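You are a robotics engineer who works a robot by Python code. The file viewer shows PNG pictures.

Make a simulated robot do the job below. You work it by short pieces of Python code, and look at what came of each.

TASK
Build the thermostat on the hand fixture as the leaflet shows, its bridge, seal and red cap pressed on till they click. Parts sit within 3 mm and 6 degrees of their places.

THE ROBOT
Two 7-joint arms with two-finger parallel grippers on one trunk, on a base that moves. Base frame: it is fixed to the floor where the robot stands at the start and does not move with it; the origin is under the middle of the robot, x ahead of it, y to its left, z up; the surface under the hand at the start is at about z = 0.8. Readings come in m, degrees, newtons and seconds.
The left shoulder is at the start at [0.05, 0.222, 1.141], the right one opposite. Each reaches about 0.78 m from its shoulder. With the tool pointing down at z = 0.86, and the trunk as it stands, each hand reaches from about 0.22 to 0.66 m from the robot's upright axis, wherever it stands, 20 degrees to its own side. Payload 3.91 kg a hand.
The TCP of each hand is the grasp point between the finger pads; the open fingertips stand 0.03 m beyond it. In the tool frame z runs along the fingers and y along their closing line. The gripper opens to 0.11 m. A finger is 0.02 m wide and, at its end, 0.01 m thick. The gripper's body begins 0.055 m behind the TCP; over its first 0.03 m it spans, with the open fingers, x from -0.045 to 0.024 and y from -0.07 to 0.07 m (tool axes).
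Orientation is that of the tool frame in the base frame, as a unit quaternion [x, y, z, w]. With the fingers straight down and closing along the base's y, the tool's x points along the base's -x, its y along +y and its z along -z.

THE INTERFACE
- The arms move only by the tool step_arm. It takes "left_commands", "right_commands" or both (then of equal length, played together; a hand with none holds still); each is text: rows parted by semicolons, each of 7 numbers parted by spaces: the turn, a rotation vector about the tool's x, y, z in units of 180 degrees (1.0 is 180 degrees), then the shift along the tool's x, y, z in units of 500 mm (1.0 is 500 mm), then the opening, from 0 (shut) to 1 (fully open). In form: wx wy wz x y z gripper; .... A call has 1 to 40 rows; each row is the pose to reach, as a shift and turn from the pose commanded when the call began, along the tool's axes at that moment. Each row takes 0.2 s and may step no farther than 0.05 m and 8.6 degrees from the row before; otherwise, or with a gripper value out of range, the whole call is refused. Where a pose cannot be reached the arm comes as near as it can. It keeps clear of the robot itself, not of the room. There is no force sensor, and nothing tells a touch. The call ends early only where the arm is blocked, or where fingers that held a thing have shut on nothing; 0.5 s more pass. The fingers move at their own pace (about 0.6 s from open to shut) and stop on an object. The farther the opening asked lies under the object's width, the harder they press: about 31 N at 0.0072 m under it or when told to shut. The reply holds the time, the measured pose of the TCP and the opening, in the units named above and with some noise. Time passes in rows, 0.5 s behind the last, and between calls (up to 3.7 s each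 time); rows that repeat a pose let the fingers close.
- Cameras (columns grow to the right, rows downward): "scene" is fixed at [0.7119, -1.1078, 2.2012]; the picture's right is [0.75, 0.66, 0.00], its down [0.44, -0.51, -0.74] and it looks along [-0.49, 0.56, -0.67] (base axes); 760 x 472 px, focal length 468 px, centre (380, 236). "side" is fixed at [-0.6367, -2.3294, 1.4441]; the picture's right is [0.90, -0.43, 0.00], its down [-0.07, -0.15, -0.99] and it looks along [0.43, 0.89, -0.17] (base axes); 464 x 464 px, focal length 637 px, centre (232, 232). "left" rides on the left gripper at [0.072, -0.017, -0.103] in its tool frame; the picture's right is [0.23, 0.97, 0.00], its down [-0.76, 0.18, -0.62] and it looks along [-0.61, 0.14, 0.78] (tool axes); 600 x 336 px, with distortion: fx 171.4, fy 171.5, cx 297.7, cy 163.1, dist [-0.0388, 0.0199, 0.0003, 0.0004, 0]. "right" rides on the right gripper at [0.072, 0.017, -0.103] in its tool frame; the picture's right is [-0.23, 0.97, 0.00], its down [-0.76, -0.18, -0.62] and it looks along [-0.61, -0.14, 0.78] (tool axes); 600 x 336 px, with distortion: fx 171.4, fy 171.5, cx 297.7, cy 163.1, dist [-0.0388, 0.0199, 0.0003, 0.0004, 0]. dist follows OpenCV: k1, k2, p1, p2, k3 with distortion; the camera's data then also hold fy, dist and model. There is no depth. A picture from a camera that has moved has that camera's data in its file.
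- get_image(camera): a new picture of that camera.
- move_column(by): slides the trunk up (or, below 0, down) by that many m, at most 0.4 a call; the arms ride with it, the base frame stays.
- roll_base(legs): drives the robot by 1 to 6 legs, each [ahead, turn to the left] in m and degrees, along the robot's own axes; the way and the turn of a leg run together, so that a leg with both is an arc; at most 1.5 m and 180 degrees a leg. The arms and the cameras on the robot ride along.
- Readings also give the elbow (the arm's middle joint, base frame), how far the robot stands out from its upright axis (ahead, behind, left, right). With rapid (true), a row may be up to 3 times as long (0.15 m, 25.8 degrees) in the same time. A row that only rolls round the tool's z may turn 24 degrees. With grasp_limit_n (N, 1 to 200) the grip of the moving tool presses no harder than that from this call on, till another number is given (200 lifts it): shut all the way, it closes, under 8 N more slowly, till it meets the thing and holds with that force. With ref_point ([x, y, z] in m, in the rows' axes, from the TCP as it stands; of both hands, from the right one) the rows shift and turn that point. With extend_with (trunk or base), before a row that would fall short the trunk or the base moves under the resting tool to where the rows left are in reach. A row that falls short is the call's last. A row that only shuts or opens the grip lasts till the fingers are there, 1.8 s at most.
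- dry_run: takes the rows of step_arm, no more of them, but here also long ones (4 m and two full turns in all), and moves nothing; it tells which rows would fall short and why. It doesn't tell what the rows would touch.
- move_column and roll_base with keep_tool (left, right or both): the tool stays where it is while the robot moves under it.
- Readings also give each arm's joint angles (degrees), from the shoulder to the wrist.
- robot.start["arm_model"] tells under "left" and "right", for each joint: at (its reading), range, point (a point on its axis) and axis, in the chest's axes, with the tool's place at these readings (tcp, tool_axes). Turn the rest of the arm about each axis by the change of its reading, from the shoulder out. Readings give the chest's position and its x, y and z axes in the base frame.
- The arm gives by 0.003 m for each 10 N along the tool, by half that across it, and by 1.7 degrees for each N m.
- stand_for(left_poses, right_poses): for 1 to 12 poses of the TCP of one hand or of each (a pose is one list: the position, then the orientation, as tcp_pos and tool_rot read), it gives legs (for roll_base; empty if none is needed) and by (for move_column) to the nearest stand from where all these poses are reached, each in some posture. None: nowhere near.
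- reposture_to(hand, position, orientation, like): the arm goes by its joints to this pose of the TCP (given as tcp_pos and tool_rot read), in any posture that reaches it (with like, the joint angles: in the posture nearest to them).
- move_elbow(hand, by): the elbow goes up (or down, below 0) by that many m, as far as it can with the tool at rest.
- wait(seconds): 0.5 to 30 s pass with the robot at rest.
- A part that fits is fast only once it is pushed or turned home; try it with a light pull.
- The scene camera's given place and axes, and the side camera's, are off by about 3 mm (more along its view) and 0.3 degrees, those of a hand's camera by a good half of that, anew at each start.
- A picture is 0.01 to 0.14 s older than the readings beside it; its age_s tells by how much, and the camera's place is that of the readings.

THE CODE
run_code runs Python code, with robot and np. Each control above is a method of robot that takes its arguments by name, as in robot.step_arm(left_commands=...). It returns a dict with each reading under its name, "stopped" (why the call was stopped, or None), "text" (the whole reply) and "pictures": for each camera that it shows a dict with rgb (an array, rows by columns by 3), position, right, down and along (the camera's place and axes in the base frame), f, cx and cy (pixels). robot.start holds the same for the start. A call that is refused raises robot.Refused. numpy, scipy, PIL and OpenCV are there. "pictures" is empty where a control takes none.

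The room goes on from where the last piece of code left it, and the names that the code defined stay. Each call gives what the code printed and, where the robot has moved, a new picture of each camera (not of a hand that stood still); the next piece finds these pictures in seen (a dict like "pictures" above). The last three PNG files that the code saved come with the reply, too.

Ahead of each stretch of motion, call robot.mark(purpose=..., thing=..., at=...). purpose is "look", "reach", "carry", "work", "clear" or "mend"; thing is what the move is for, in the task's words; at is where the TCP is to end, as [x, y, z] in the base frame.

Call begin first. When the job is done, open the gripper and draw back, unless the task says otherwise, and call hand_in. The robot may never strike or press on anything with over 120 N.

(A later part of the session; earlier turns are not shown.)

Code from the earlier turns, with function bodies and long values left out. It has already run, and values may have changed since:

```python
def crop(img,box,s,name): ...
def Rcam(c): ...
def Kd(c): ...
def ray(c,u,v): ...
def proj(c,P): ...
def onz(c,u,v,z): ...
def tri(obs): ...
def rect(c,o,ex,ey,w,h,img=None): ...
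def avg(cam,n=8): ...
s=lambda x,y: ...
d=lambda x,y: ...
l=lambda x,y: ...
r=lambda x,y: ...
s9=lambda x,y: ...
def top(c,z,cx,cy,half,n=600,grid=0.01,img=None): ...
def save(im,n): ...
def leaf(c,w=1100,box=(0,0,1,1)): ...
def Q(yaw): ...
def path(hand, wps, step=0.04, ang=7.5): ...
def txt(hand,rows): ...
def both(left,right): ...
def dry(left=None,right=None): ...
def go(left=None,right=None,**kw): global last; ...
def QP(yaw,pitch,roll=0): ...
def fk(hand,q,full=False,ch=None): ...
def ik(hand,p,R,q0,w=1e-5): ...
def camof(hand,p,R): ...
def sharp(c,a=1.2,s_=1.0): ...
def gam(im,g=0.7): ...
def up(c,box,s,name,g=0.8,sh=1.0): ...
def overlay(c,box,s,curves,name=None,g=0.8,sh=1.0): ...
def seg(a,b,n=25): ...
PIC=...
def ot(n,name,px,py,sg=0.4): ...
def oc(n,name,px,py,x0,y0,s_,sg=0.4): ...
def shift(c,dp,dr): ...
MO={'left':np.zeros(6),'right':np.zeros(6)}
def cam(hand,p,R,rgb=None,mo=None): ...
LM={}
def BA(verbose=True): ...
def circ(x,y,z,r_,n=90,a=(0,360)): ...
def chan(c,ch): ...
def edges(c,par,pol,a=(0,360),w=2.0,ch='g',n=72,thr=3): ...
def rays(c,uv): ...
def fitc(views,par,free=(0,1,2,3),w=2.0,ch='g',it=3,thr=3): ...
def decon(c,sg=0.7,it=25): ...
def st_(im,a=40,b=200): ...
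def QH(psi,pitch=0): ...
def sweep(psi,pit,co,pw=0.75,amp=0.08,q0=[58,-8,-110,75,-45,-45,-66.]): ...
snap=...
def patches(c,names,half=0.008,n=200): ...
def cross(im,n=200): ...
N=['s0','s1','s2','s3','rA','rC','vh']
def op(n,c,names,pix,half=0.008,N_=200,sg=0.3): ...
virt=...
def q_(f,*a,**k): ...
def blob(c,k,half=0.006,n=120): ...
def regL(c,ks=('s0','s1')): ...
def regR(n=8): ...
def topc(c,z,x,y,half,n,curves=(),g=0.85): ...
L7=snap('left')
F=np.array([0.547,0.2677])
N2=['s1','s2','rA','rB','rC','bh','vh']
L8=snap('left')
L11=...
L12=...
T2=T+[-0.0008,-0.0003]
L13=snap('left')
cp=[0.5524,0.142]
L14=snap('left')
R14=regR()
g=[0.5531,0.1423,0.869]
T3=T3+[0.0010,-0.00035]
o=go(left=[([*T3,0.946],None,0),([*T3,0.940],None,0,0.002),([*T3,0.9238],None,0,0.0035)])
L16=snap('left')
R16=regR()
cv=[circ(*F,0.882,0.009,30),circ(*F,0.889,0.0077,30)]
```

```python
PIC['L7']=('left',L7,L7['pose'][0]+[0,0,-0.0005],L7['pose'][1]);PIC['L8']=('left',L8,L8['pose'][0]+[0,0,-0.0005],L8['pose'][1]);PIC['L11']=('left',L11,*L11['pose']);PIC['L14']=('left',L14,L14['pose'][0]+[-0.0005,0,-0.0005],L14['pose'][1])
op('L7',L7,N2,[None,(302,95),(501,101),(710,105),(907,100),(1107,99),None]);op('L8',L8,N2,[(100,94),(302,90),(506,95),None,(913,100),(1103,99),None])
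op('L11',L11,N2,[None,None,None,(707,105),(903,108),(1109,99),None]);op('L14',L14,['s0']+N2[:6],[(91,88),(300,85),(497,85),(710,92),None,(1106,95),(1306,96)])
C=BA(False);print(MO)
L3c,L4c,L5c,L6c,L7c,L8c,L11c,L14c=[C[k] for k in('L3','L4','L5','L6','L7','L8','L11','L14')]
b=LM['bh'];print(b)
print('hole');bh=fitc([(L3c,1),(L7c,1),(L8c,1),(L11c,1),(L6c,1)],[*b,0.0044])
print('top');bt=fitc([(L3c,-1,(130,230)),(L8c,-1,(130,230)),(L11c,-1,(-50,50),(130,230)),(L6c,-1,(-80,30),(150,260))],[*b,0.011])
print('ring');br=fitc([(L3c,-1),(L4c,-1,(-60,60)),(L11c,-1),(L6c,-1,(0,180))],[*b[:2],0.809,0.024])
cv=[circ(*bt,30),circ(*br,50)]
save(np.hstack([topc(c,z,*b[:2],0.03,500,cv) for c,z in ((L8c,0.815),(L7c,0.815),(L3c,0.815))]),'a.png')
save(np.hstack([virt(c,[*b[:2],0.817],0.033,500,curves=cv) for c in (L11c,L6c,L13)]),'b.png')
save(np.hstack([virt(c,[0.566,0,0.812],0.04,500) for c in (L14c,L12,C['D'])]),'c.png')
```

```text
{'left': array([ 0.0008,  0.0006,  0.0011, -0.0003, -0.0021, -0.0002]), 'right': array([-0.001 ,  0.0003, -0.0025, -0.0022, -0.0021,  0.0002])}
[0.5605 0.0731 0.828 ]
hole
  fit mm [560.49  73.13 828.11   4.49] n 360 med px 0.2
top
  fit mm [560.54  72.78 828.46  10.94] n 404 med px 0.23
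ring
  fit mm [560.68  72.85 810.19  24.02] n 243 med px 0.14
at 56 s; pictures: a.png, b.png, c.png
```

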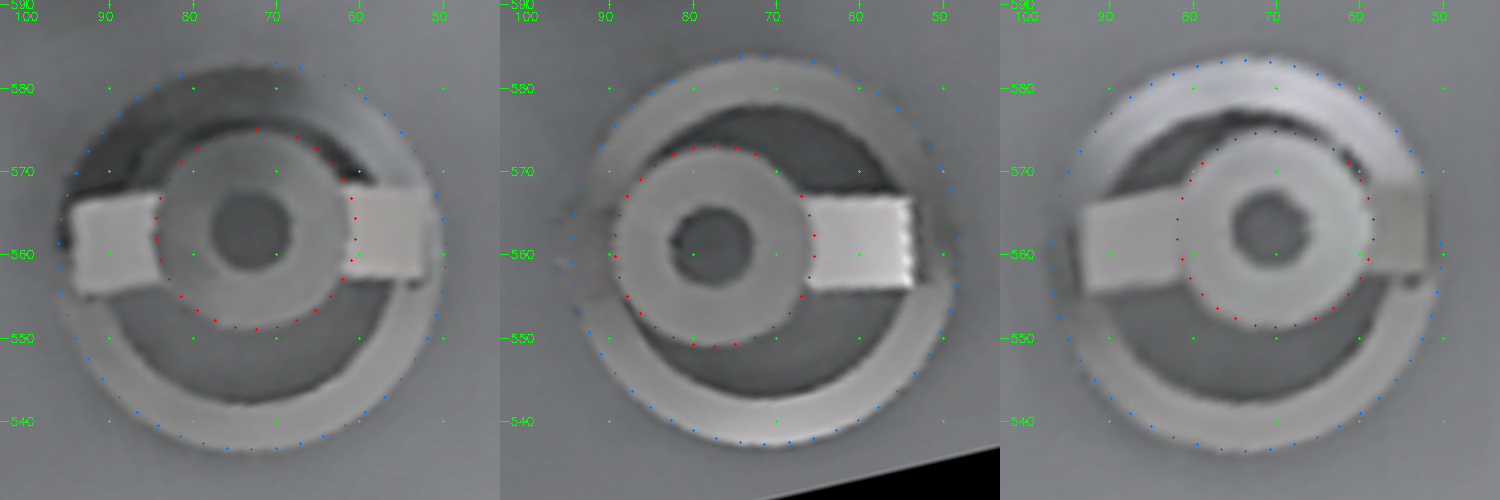

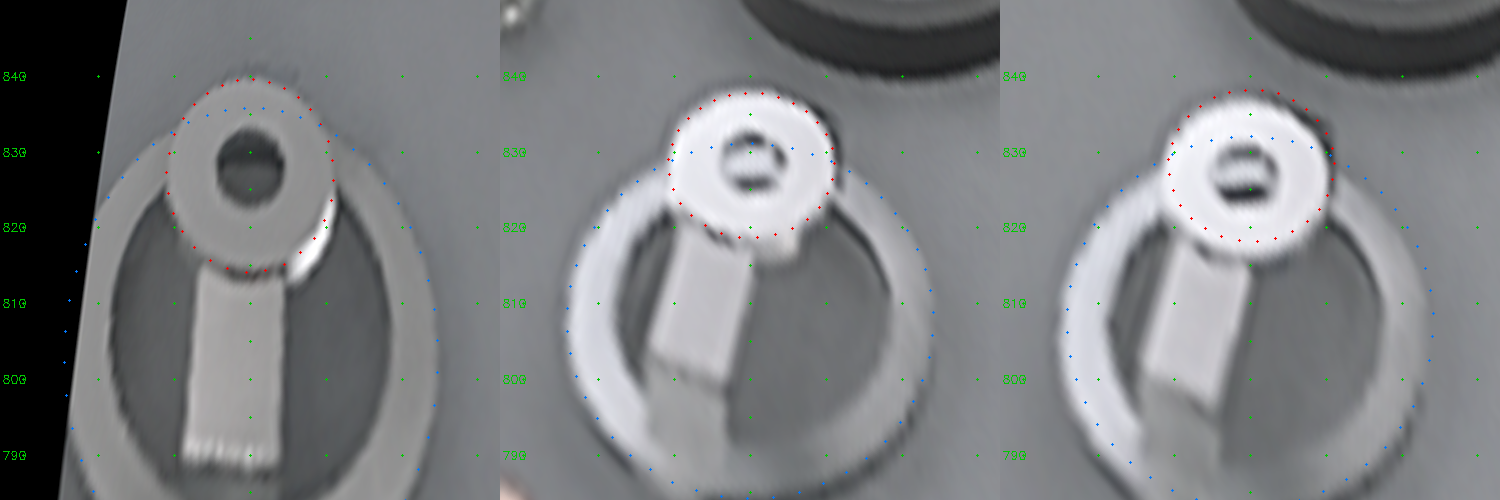

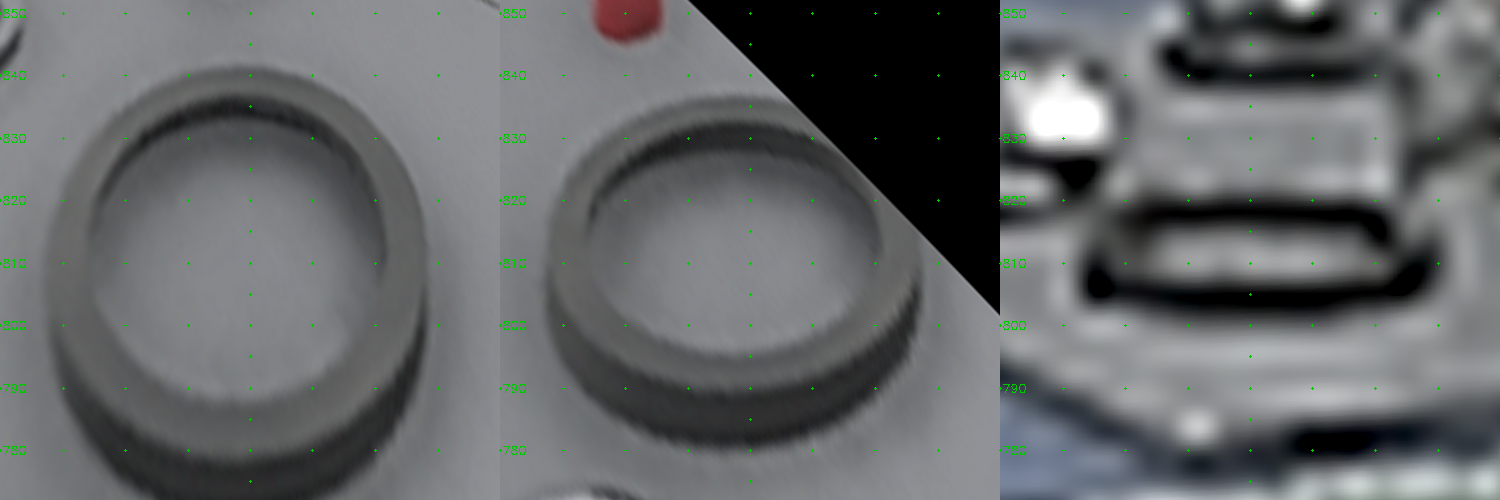

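```python
robot.mark(purpose="clear",thing="copper element",at=[*T3,0.95])
o=go(left=[(None,None,0.2),(None,None,0.25),([*T3,0.95],None,0.35,0.013)])
bp=[0.5608,0.0727]
robot.mark(purpose="reach",thing="bridge",at=[*bp,0.843])
o=go(left=[([bp[0],bp[1]+0.01,0.895],Q(2.9),0.48,0.04),([*bp,0.866],None,0.48,0.016)])
L17=snap('left');R17=regR()
b17=fitc([(L17,-1,(-50,50),(130,230))],[*bp,0.8284,0.011],free=(0,1,3))
b18=fitc([(L17,-1,(-30,30),(110,250))],[*bp,0.8102,0.024],free=(0,1,3))
save(np.hstack([virt(R17,[*F,0.885],0.033,750,curves=[circ(*F,0.882,0.009,30),circ(*F,0.889,0.0077,30)]),topc(L17,0.82,*bp,0.04,750,[circ(*b17,30),circ(*b18,50)])]),'a.png')
```

```text
left cmd [0.5488 0.2672 0.95  ] err mm [-0.4  0.   0.4] rot err [-0.11 -0.23 -0.11] gap 0.0387 J [83.0, 55.2, -81.2, 100.3, 86.6, -93.5, 44.6] elbow [0.3295, 0.4581, 1.1231]
chest [0.0942, 0.0012, 1.1436] t 57.8
left cmd [0.5608 0.0727 0.866 ] err mm [-0.6 -0.9 -1.3] rot err [ 0.22  0.23 -0.04] gap 0.053 J [76.9, 23.2, -88.0, 87.1, 78.3, -86.4, 67.0] elbow [0.4162, 0.322, 1.0785]
chest [0.0943, 0.0005, 1.1421] t 59.6
left cam reading - cmd mm [ 0.  -1.1  0.3]
right view offsets mm [[-0.4, 0.0, 0.99], [-0.7, 0.2, 0.91]]
  fit mm [562.12  74.83 828.4   11.66] n 86 med px 0.09
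  fit mm [561.63  74.26 810.2   24.12] n 140 med px 0.19
at 60 s; pictures: scene, left, side, a.png
```

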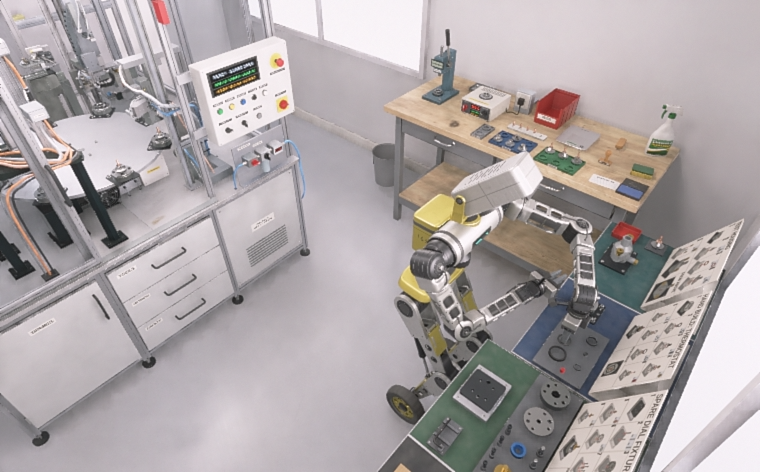

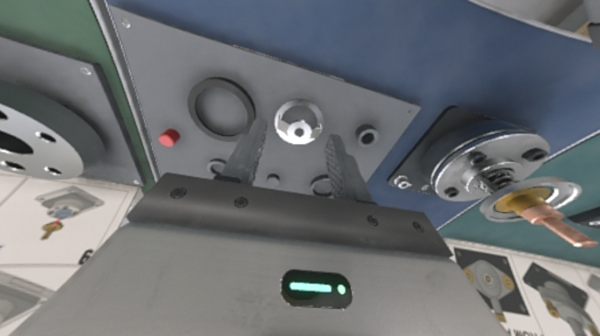

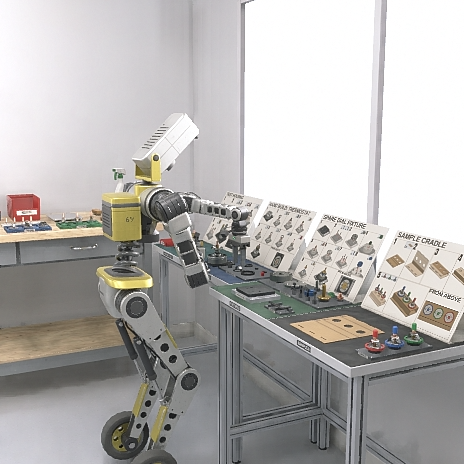

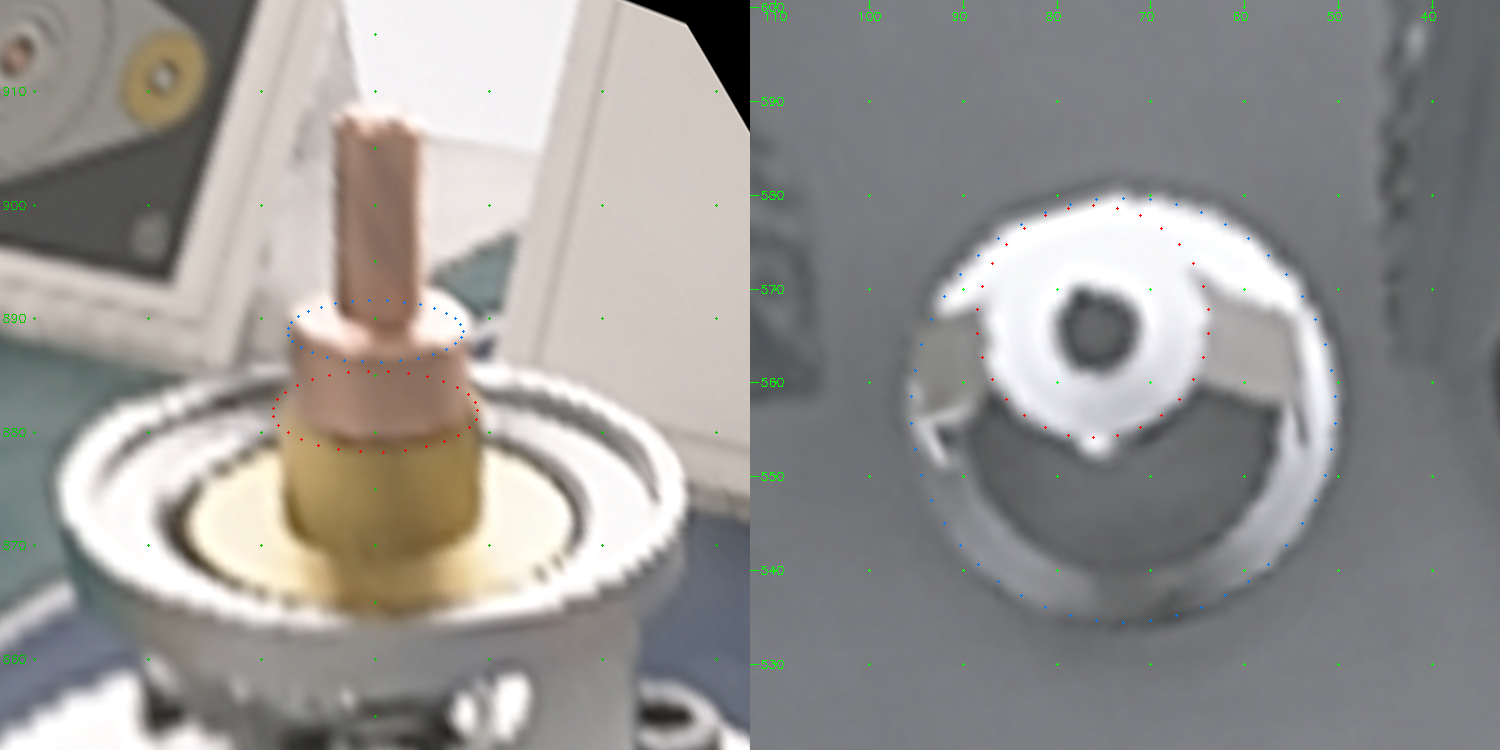

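```python
g=[0.5612,0.0740,0.8436]
robot.mark(purpose="reach",thing="bridge",at=g)
o=go(left=[(g,None,0.46,0.008),(None,None,0.40),(None,None,0.0),(None,None,0.0)],grasp_limit_n=200)
L18=snap('left')
if 0.036<o['left_finger_gap']<0.044:
    T4=np.array([0.5482,0.2674])
    robot.mark(purpose="carry",thing="bridge",at=[*T4,0.91])
    o=go(left=[([*g[:2],0.86],None,0,0.009),([g[0]-0.002,0.10,0.925],None,0,0.025),([T4[0],0.235,0.962],Q(0),0,0.03),([*T4,0.958],None,0,0.017),([*T4,0.929],None,0,0.008)])
    L19=snap('left');R19=regR()
    dz=0.929-0.843
    cv=[circ(*F,0.908,0.0037,20),circ(*F,0.8284+dz,0.011,30),circ(*F,0.8102+dz,0.024,50),circ(*F,0.8284+dz,0.0045,20)]
    save(np.hstack([virt(R19,[*F,0.895],0.033,750,curves=cv),topc(L19,0.91,F[0]-0.005,F[1],0.033,750,cv)]),'a.png')
    save(cross(np.vstack([patches(c,N[:5]) for c in (L19,R19)])),'b.png')
```

```text
left cmd [0.5612 0.074  0.8436] err mm [-0.5  0.5 -0.7] rot err [-0.    0.11 -0.15] gap 0.0418 J [74.7, 23.1, -88.9, 85.8, 76.3, -84.2, 66.1] elbow [0.4184, 0.3205, 1.068]
chest [0.0943, 0.0006, 1.1421] t 61.8
left cam reading - cmd mm [ 0.6  1.8 -0.3]
left cmd [0.5482 0.2674 0.929 ] err mm [-0.3  0.1 -1.1] rot err [0.11 0.   0.11] gap 0.0418 J [80.7, 55.1, -82.2, 100.0, 84.8, -91.1, 44.7] elbow [0.3264, 0.4566, 1.1154]
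chest [0.0943, 0.0006, 1.1425] t 65.5
left cam reading - cmd mm [-0.1  0.   0.4]
right view offsets mm [[-0.4, 0.0, 0.99], [-0.7, 0.3, 0.91]]
at 65 s; pictures: scene, left, side, a.png, b.png
```

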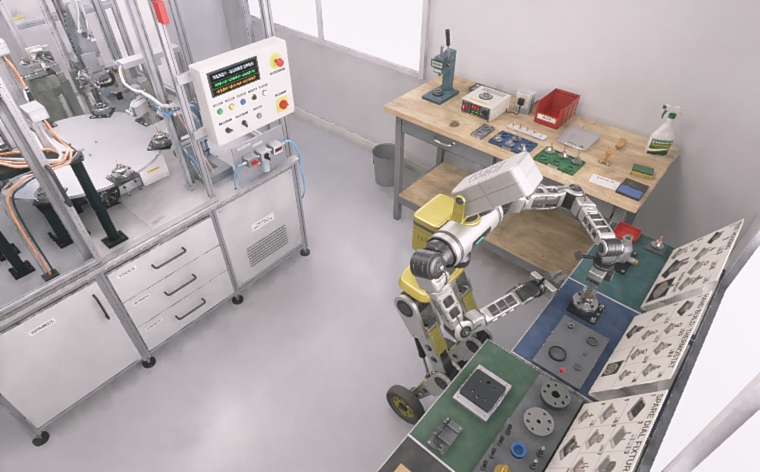

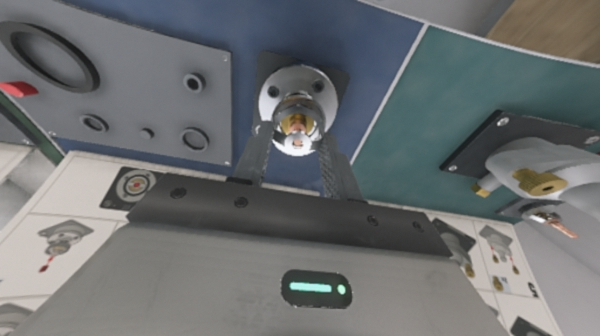

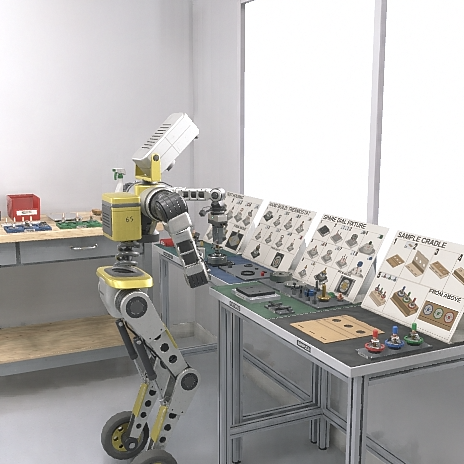

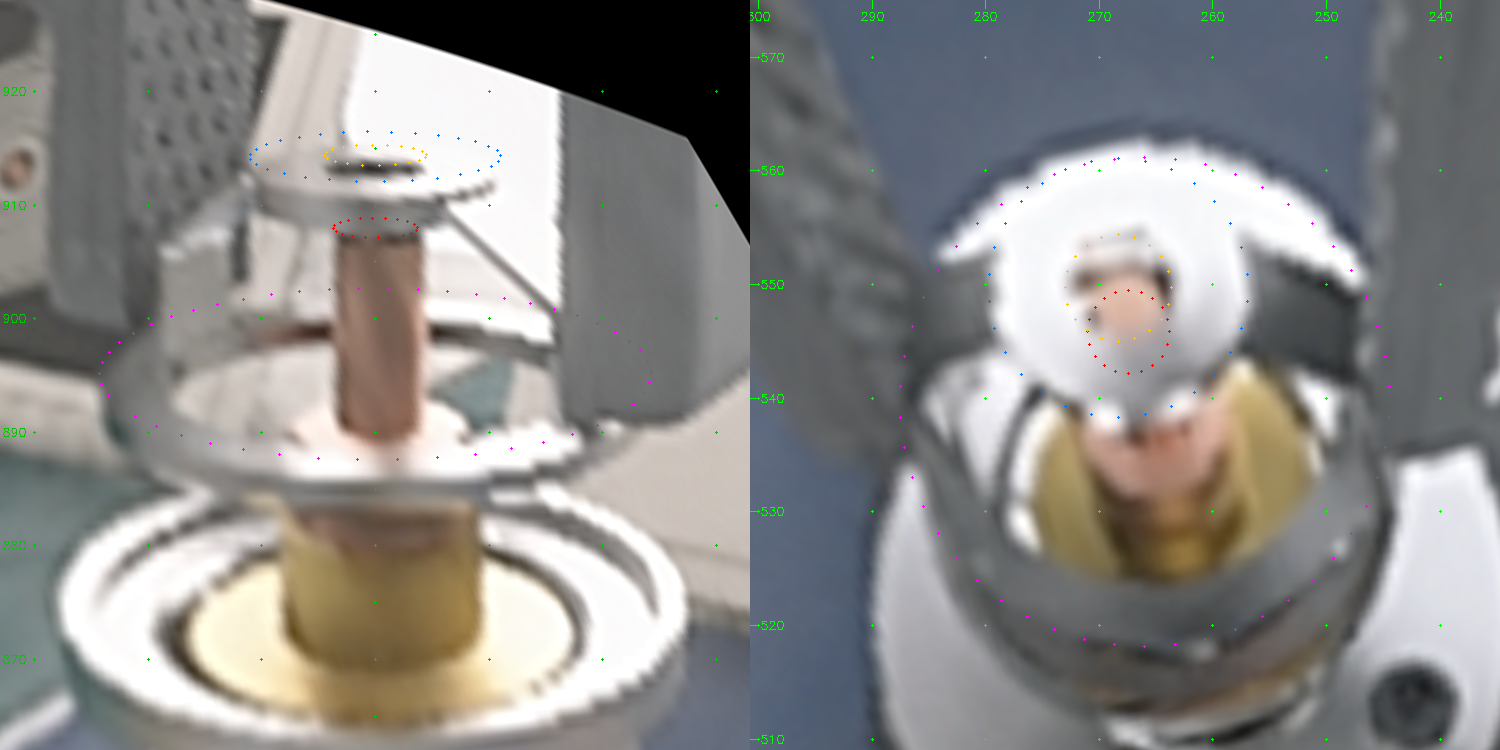

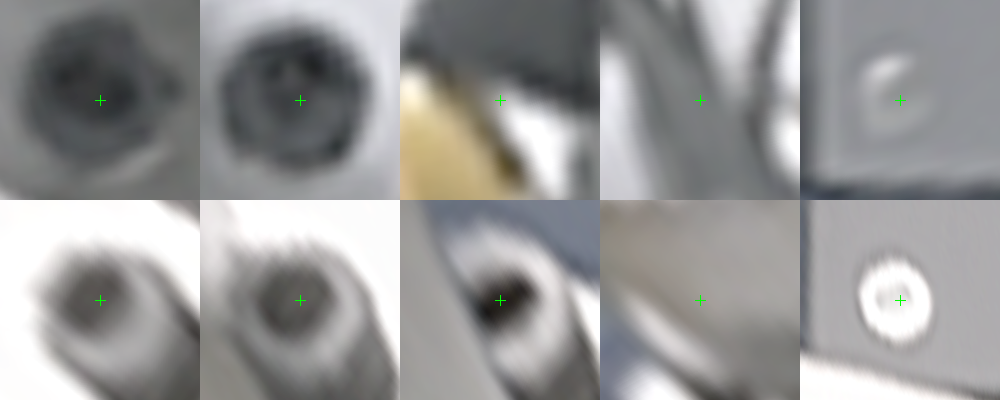

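```python
Ta=T4+[0.0007,0.0005];Tb=T4+[0.0,0.0007]
robot.mark(purpose="carry",thing="bridge",at=[*Tb,0.911])
o=go(left=[([*Ta,0.928],None,0),([*Ta,0.922],None,0,0.002),([*Tb,0.917],None,0,0.0025),([*Tb,0.9105],None,0,0.0022)])
L20=snap('left');R20=regR()
cv=[circ(*F,0.895,0.011,30),circ(*F,0.877,0.024,50)]
save(np.hstack([virt(R20,[*F,0.885],0.033,750,curves=cv),topc(L20,0.885,F[0],F[1],0.033,750,cv)]),'a.png')
```

```text
left cmd [0.5482 0.2681 0.9105] err mm [-0.3  0.1  0.7] rot err [ 0.11 -0.11  0.11] gap 0.0418 J [78.7, 55.0, -82.8, 99.7, 83.3, -89.0, 44.5] elbow [0.3258, 0.4539, 1.1058]
chest [0.0943, 0.0006, 1.1425] t 67.7
left cam reading - cmd mm [-0.9  0.9  1.7]
right view offsets mm [[-0.4, -0.1, 0.99], [-0.8, 0.2, 0.9]]
at 68 s; pictures: scene, left, side, a.png
```

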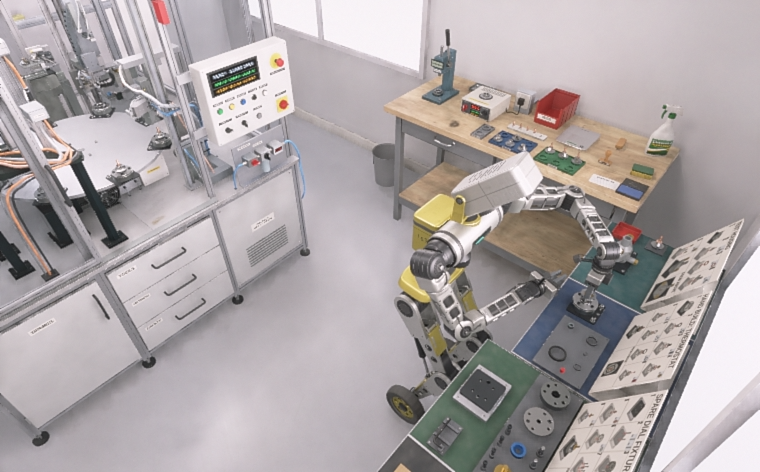

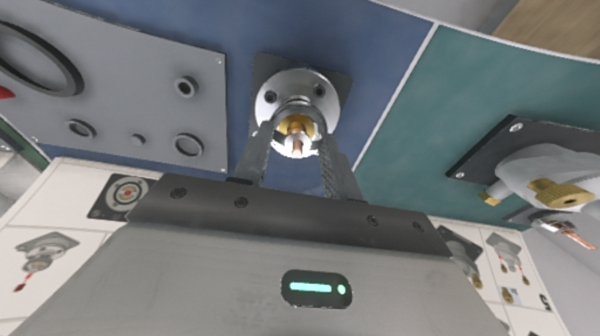

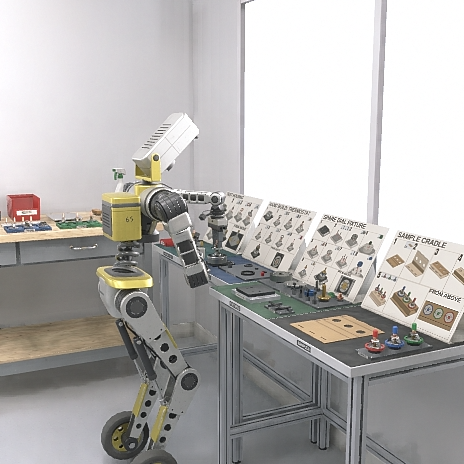

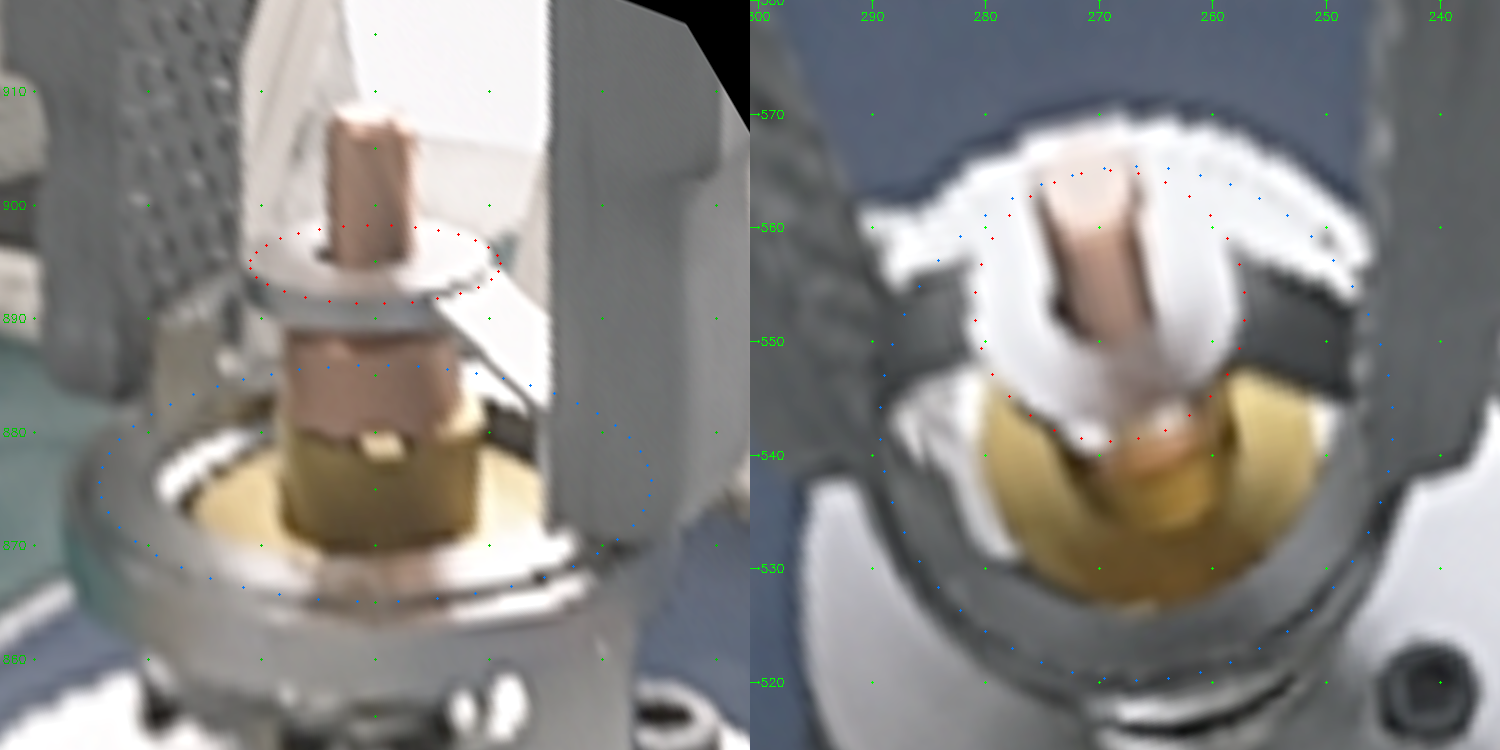

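```python
robot.mark(purpose="work",thing="bridge",at=[*Tb,0.909])
o=go(left=[([*Tb,0.902],None,0,0.0022),(None,None,0)])
L21=snap('left');R21=regR()
save(np.hstack([virt(R20,[*F,0.885],0.033,750,curves=cv),virt(R21,[*F,0.885],0.033,750,curves=cv)]),'a.png')
```

```text
left cmd [0.5482 0.2681 0.902 ] err mm [ 1.  -0.5  8.2] rot err [ 0.11 -0.11  0.23] gap 0.0418 J [78.4, 54.8, -82.7, 99.2, 83.0, -88.8, 44.3] elbow [0.3273, 0.4545, 1.1076]
chest [0.0935, -0.0001, 1.1423] t 68.8
left cam reading - cmd mm [-0.6 -0.4  9.1]
right view offsets mm [[-0.1, -0.4, 0.98], [-0.6, 0.2, 0.92]]
at 69 s; pictures: scene, side, a.png
```

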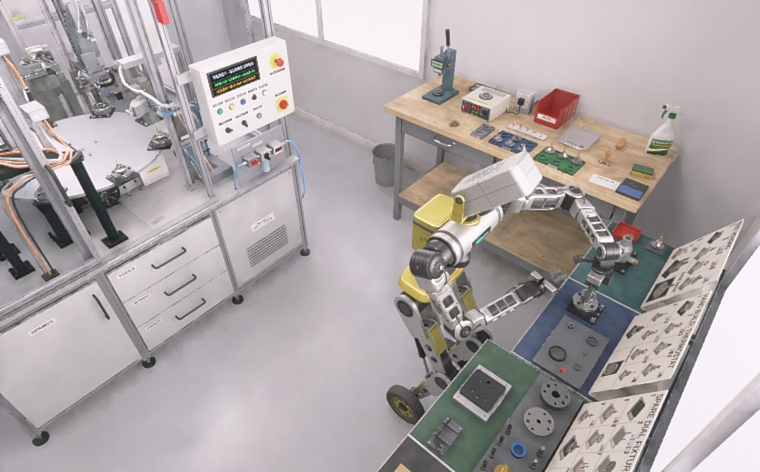

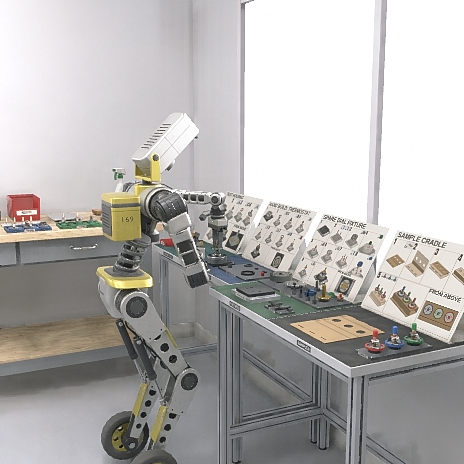

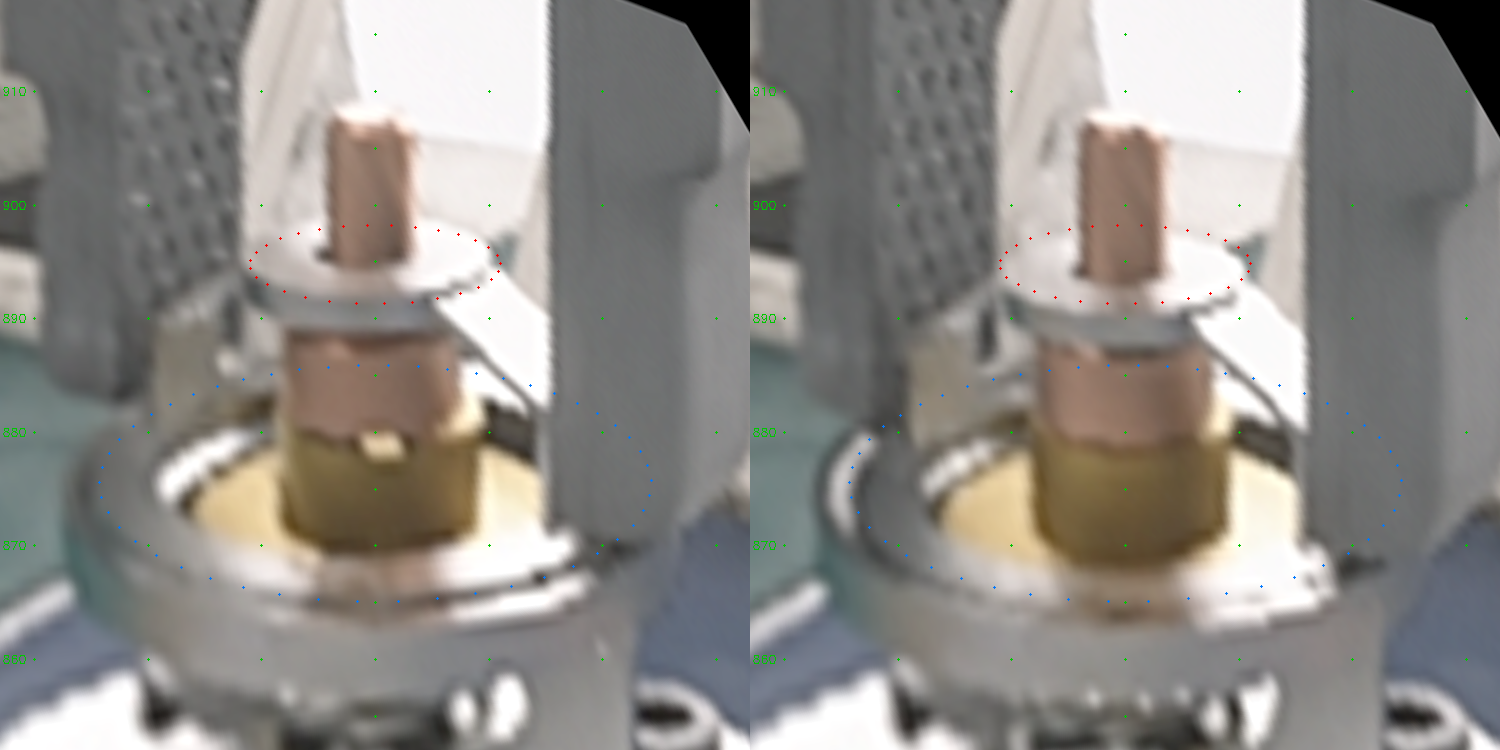

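```python
robot.mark(purpose="work",thing="bridge",at=[*Tb,0.913])
o=go(left=[([*Tb,0.909],None,0,0.004),([*Tb,0.913],None,0,0.002)])
L22=snap('left');R22=regR()
save(np.hstack([virt(R21,[*F,0.875],0.036,750,curves=cv),virt(R22,[*F,0.875],0.036,750,curves=cv)]),'a.png')
```

```text
left cmd [0.5482 0.2681 0.913 ] err mm [ 0.7  0.9 -0.7] rot err [-0.11  0.    0.23] gap 0.0418 J [78.7, 55.1, -82.4, 99.7, 83.3, -89.3, 44.4] elbow [0.3295, 0.455, 1.1081]
chest [0.0942, -0.0012, 1.1413] t 70.1
left cam reading - cmd mm [0.4 0.1 0.8]
right view offsets mm [[-0.5, -0.3, 0.98], [-1.1, 0.0, 0.91]]
at 70 s; pictures: scene, side, a.png
```

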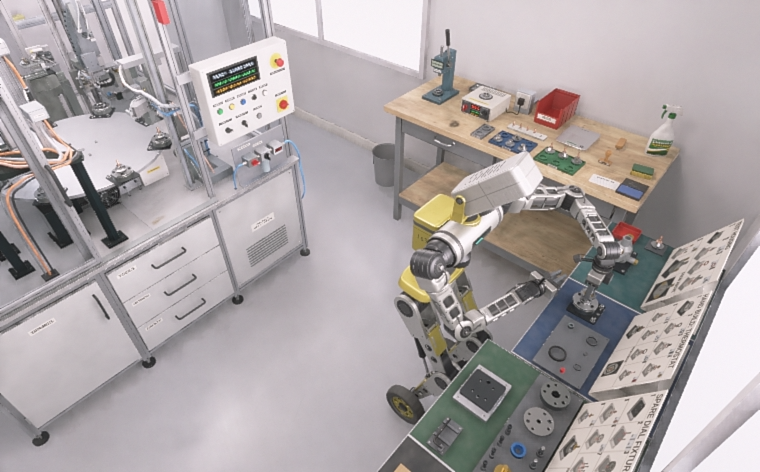

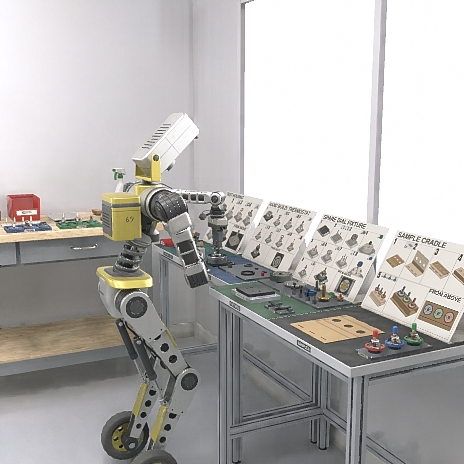

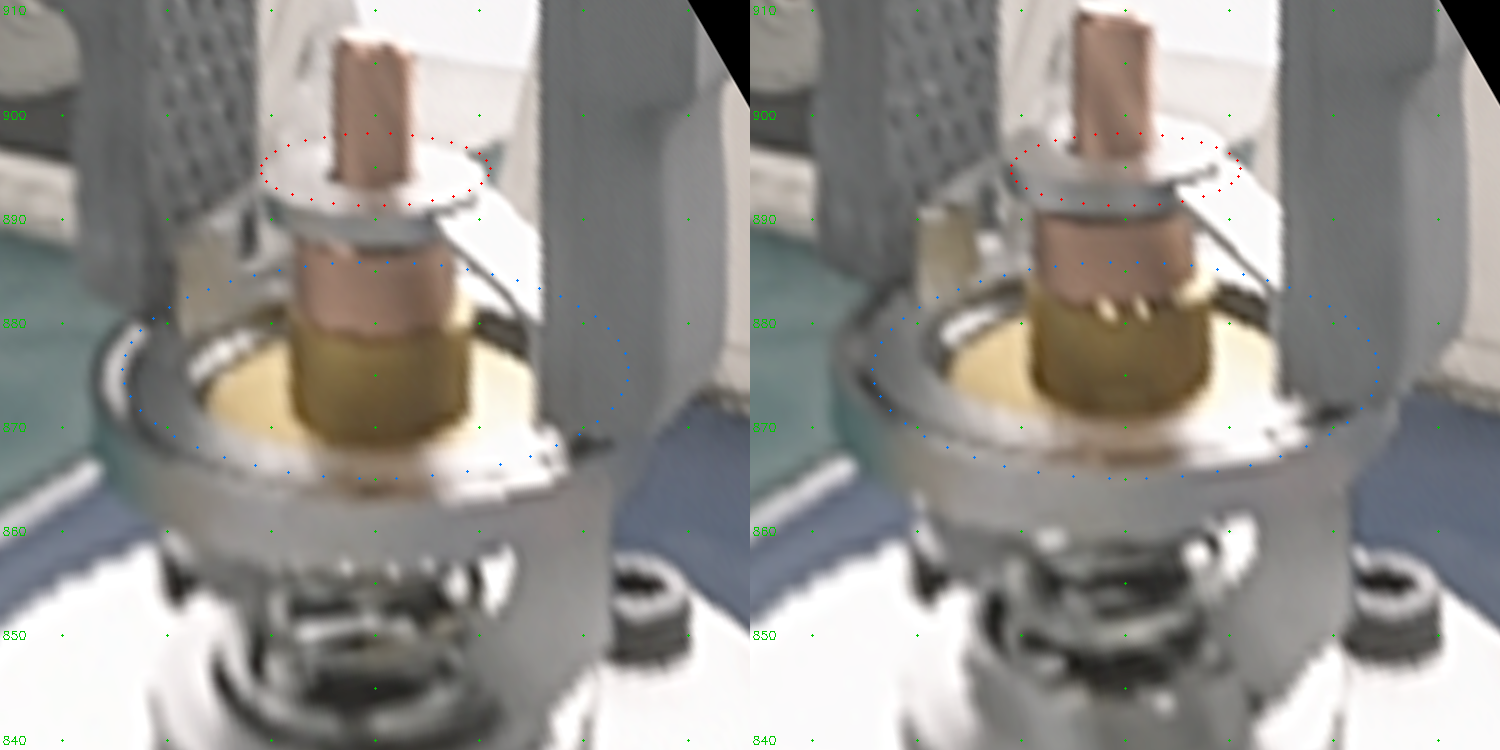

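```python
print('seal');se=fitc([(L3c,-1,(200,360)),(L8c,-1,(200,380)),(L14c,-1,(220,390)),(L11c,-1,(-30,120)),(L5c,-1,(-30,20))],[0.568,0.0,0.8145,0.030],w=3)
print('seal inner');si=fitc([(L3c,-1,(20,180)),(L8c,-1,(20,180)),(L14c,-1,(30,200)),(L11c,-1,(-90,90)),(L5c,-1,(40,170))],[0.568,0.0,0.8145,0.024],w=3)
robot.mark(purpose="clear",thing="bridge",at=[*Tb,0.95])
o=go(left=[([Tb[0],Tb[1]-0.0004,0.9098],None,0,0.002),(None,None,0.47),(None,None,0.5),([*Tb,0.95],None,0.6,0.014)])
robot.mark(purpose="reach",thing="seal",at=[*se[:2],0.839])
o=go(left=[([Tb[0]+0.003,Tb[1]-0.04,0.952],None,0.65,0.04),([se[0],se[1]+0.012,0.885],None,0.72,0.04),([*se[:2],0.858],None,0.72,0.015)])
L23=snap('left');R23=regR()
s2=fitc([(L23,-1,(-50,50))],se,free=(0,1));s3=fitc([(L23,-1,(100,260))],si,free=(0,1))
save(np.hstack([virt(R23,[*F,0.875],0.036,750,curves=cv),topc(L23,se[2],*se[:2],0.045,750,[circ(*se,50),circ(*si,50)])]),'a.png')
```

```text
seal
Traceback (most recent call last):
  File "code48", line 2, in <module>
    print('seal');se=fitc([(L3c,-1,(200,360)),(L8c,-1,(200,380)),(L14c,-1,(220,390)),(L11c,-1,(-30,120)),(L5c,-1,(-30,20))],[0.568,0.0,0.8145,0.030],w=3)
                     ~~~~^^^^^^^^^^^^^^^^^^^^^^^^^^^^^^^^^^^^^^^^^^^^^^^^^^^^^^^^^^^^^^^^^^^^^^^^^^^^^^^^^^^^^^^^^^^^^^^^^^^^^^^^^^^^^^^^^^^^^^^^^^^^^^^^
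  File "code18", line 20, in fitc
    E=[(v[0],rays(v[0],np.vstack([edges(v[0],par,v[1],a,w,ch,thr=thr) for a in (v[2:] or [(0,360)])]))) for v in views]
             ~~~~^^^^^^^^^^^^^^^^^^^^^^^^^^^^^^^^^^^^^^^^^^^^^^^^^^^^^^^^^^^^^^^^^^^^^^^^^^^^^^^^^^^^^
  File "code18", line 16, in rays
    K,d_=Kd(c);p=cv2.undistortPoints(np.asarray(uv,float).reshape(-1,1,2),K,d_)[:,0];return np.c_[p,np.ones(len(p))]@Rcam(c).T
                 ~~~~~~~~~~~~~~~~~~~^^^^^^^^^^^^^^^^^^^^^^^^^^^^^^^^^^^^^^^^^^^
cv2.error: OpenCV(4.12.0) /io/opencv/modules/calib3d/src/undistort.dispatch.cpp:347: error: (-215:Assertion failed) CV_IS_MAT(_src) && CV_IS_MAT(_dst) && (_src->rows == 1 || _src->cols == 1) && (_dst->rows == 1 || _dst->cols == 1) && _src->cols + _src->rows - 1 == _dst->rows + _dst->cols - 1 && (CV_MAT_TYPE(_src->type) == CV_32FC2 || CV_MAT_TYPE(_src->type) == CV_64FC2) && (CV_MAT_TYPE(_dst->type) == CV_32FC2 || CV_MAT_TYPE(_dst->type) == CV_64FC2) in function 'cvUndistortPointsInternal'
at 70 s; pictures: none, as the robot has not moved
```

```python
print('seal');se=fitc([(L3c,1,(230,360)),(L8c,1,(220,380)),(L14c,1,(220,390)),(L11c,1,(-30,120)),(L5c,1,(-30,20))],[0.568,0.0,0.8145,0.030],w=3,thr=2)
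print('seal inner');si=fitc([(L3c,-1,(20,180)),(L8c,-1,(20,180)),(L14c,-1,(30,200)),(L11c,-1,(-90,90)),(L5c,-1,(40,170))],[0.568,0.0,0.8145,0.024],w=3,thr=2)
print('cap');rc=fitc([(L3c,-1,(220,370)),(L8c,-1,(220,380)),(L7c,-1,(220,390)),(L11c,-1,(-100,60)),(L14c,-1,(220,390))],[*LM['red'],0.007],ch='r')
save(np.hstack([topc(c,se[2],0.58,-0.015,0.055,500,[circ(*se,50),circ(*si,50),circ(*rc,20)]) for c in (L7c,L8c,L14c)]),'a.png')
```

```text
seal
  fit mm [568.04   0.59 815.53  30.05] n 359 med px 0.21
seal inner
  fit mm [568.05   0.85 814.17  22.67] n 233 med px 0.26
cap
  fit mm [610.53 -53.08 819.01   6.7 ] n 360 med px 0.2
at 70 s; pictures: a.png
```

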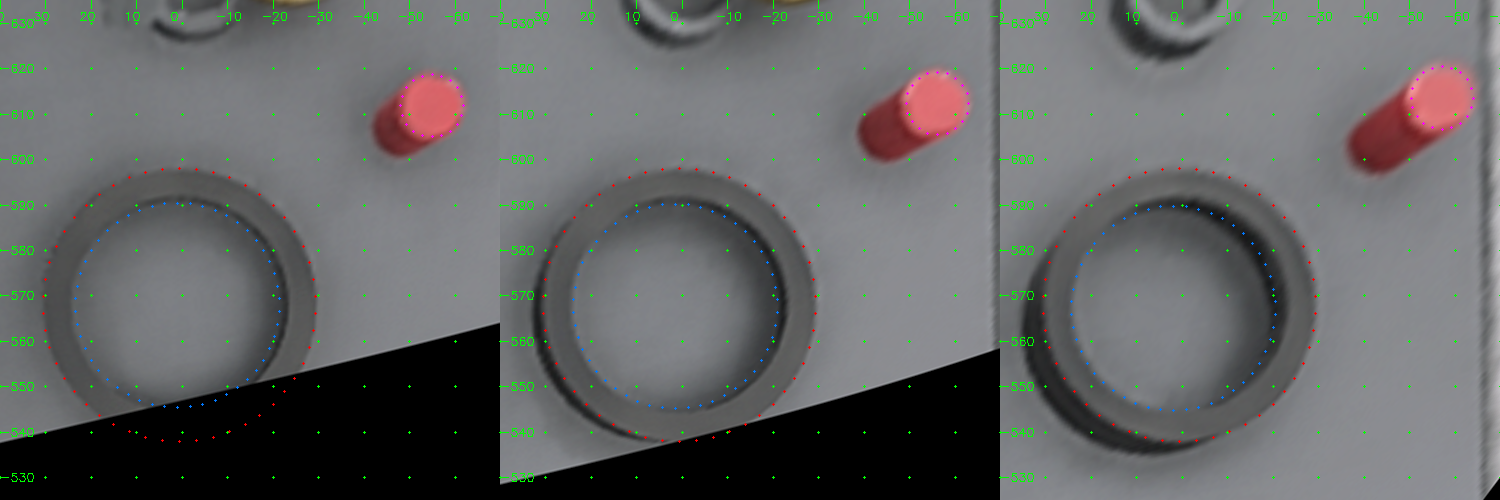

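```python
robot.mark(purpose="clear",thing="bridge",at=[*Tb,0.95])
o=go(left=[([Tb[0],Tb[1]-0.0004,0.9098],None,0,0.002),(None,None,0),(None,None,0.47),(None,None,0.5),([*Tb,0.95],None,0.6,0.014)])
robot.mark(purpose="reach",thing="seal",at=[*se[:2],0.839])
o=go(left=[([Tb[0]+0.004,Tb[1]-0.06,0.95],None,0.65,0.04),([se[0],se[1]+0.012,0.885],None,0.72,0.04),([*se[:2],0.852],None,0.72,0.014)])
L23=snap('left');R23=regR()
s2=fitc([(L23,1,(-50,50),(130,230))],se,free=(0,1),thr=2)
s2=fitc([(L23,1,(-50,50))],se,free=(0,1),thr=2)
save(np.hstack([virt(R23,[*F,0.875],0.036,750,curves=cv),topc(L23,se[2],*se[:2],0.045,750,[circ(*se,50),circ(*se[:3],0.0235,50)])]),'a.png')
```

```text
left cmd [0.5482 0.2681 0.95  ] err mm [-1.1 -0.9  0.1] rot err [0.23 0.   0.11] gap 0.0658 J [84.0, 55.4, -82.1, 100.2, 87.1, -93.5, 44.6] elbow [0.3286, 0.4575, 1.1253]
chest [0.0941, 0.0001, 1.1402] t 72.3
left cmd [0.568  0.0006 0.852 ] err mm [ 0.4 -0.8 -0.8] rot err [ 0.11 -0.11  0.23] gap 0.079 J [76.1, 9.8, -89.1, 75.1, 77.1, -85.0, 65.9] elbow [0.4339, 0.2532, 1.0735]
chest [0.0945, 0.0001, 1.1412] t 74.9
left cam reading - cmd mm [-1.1  0.5  1.1]
right view offsets mm [[-0.4, 0.0, 0.99], [-0.8, 0.3, 0.89]]
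  fit mm [568.31   1.38 815.53  30.05] n 79 med px 0.14
  fit mm [568.33   1.31 815.53  30.05] n 72 med px 0.12
at 75 s; pictures: scene, left, side, a.png
```

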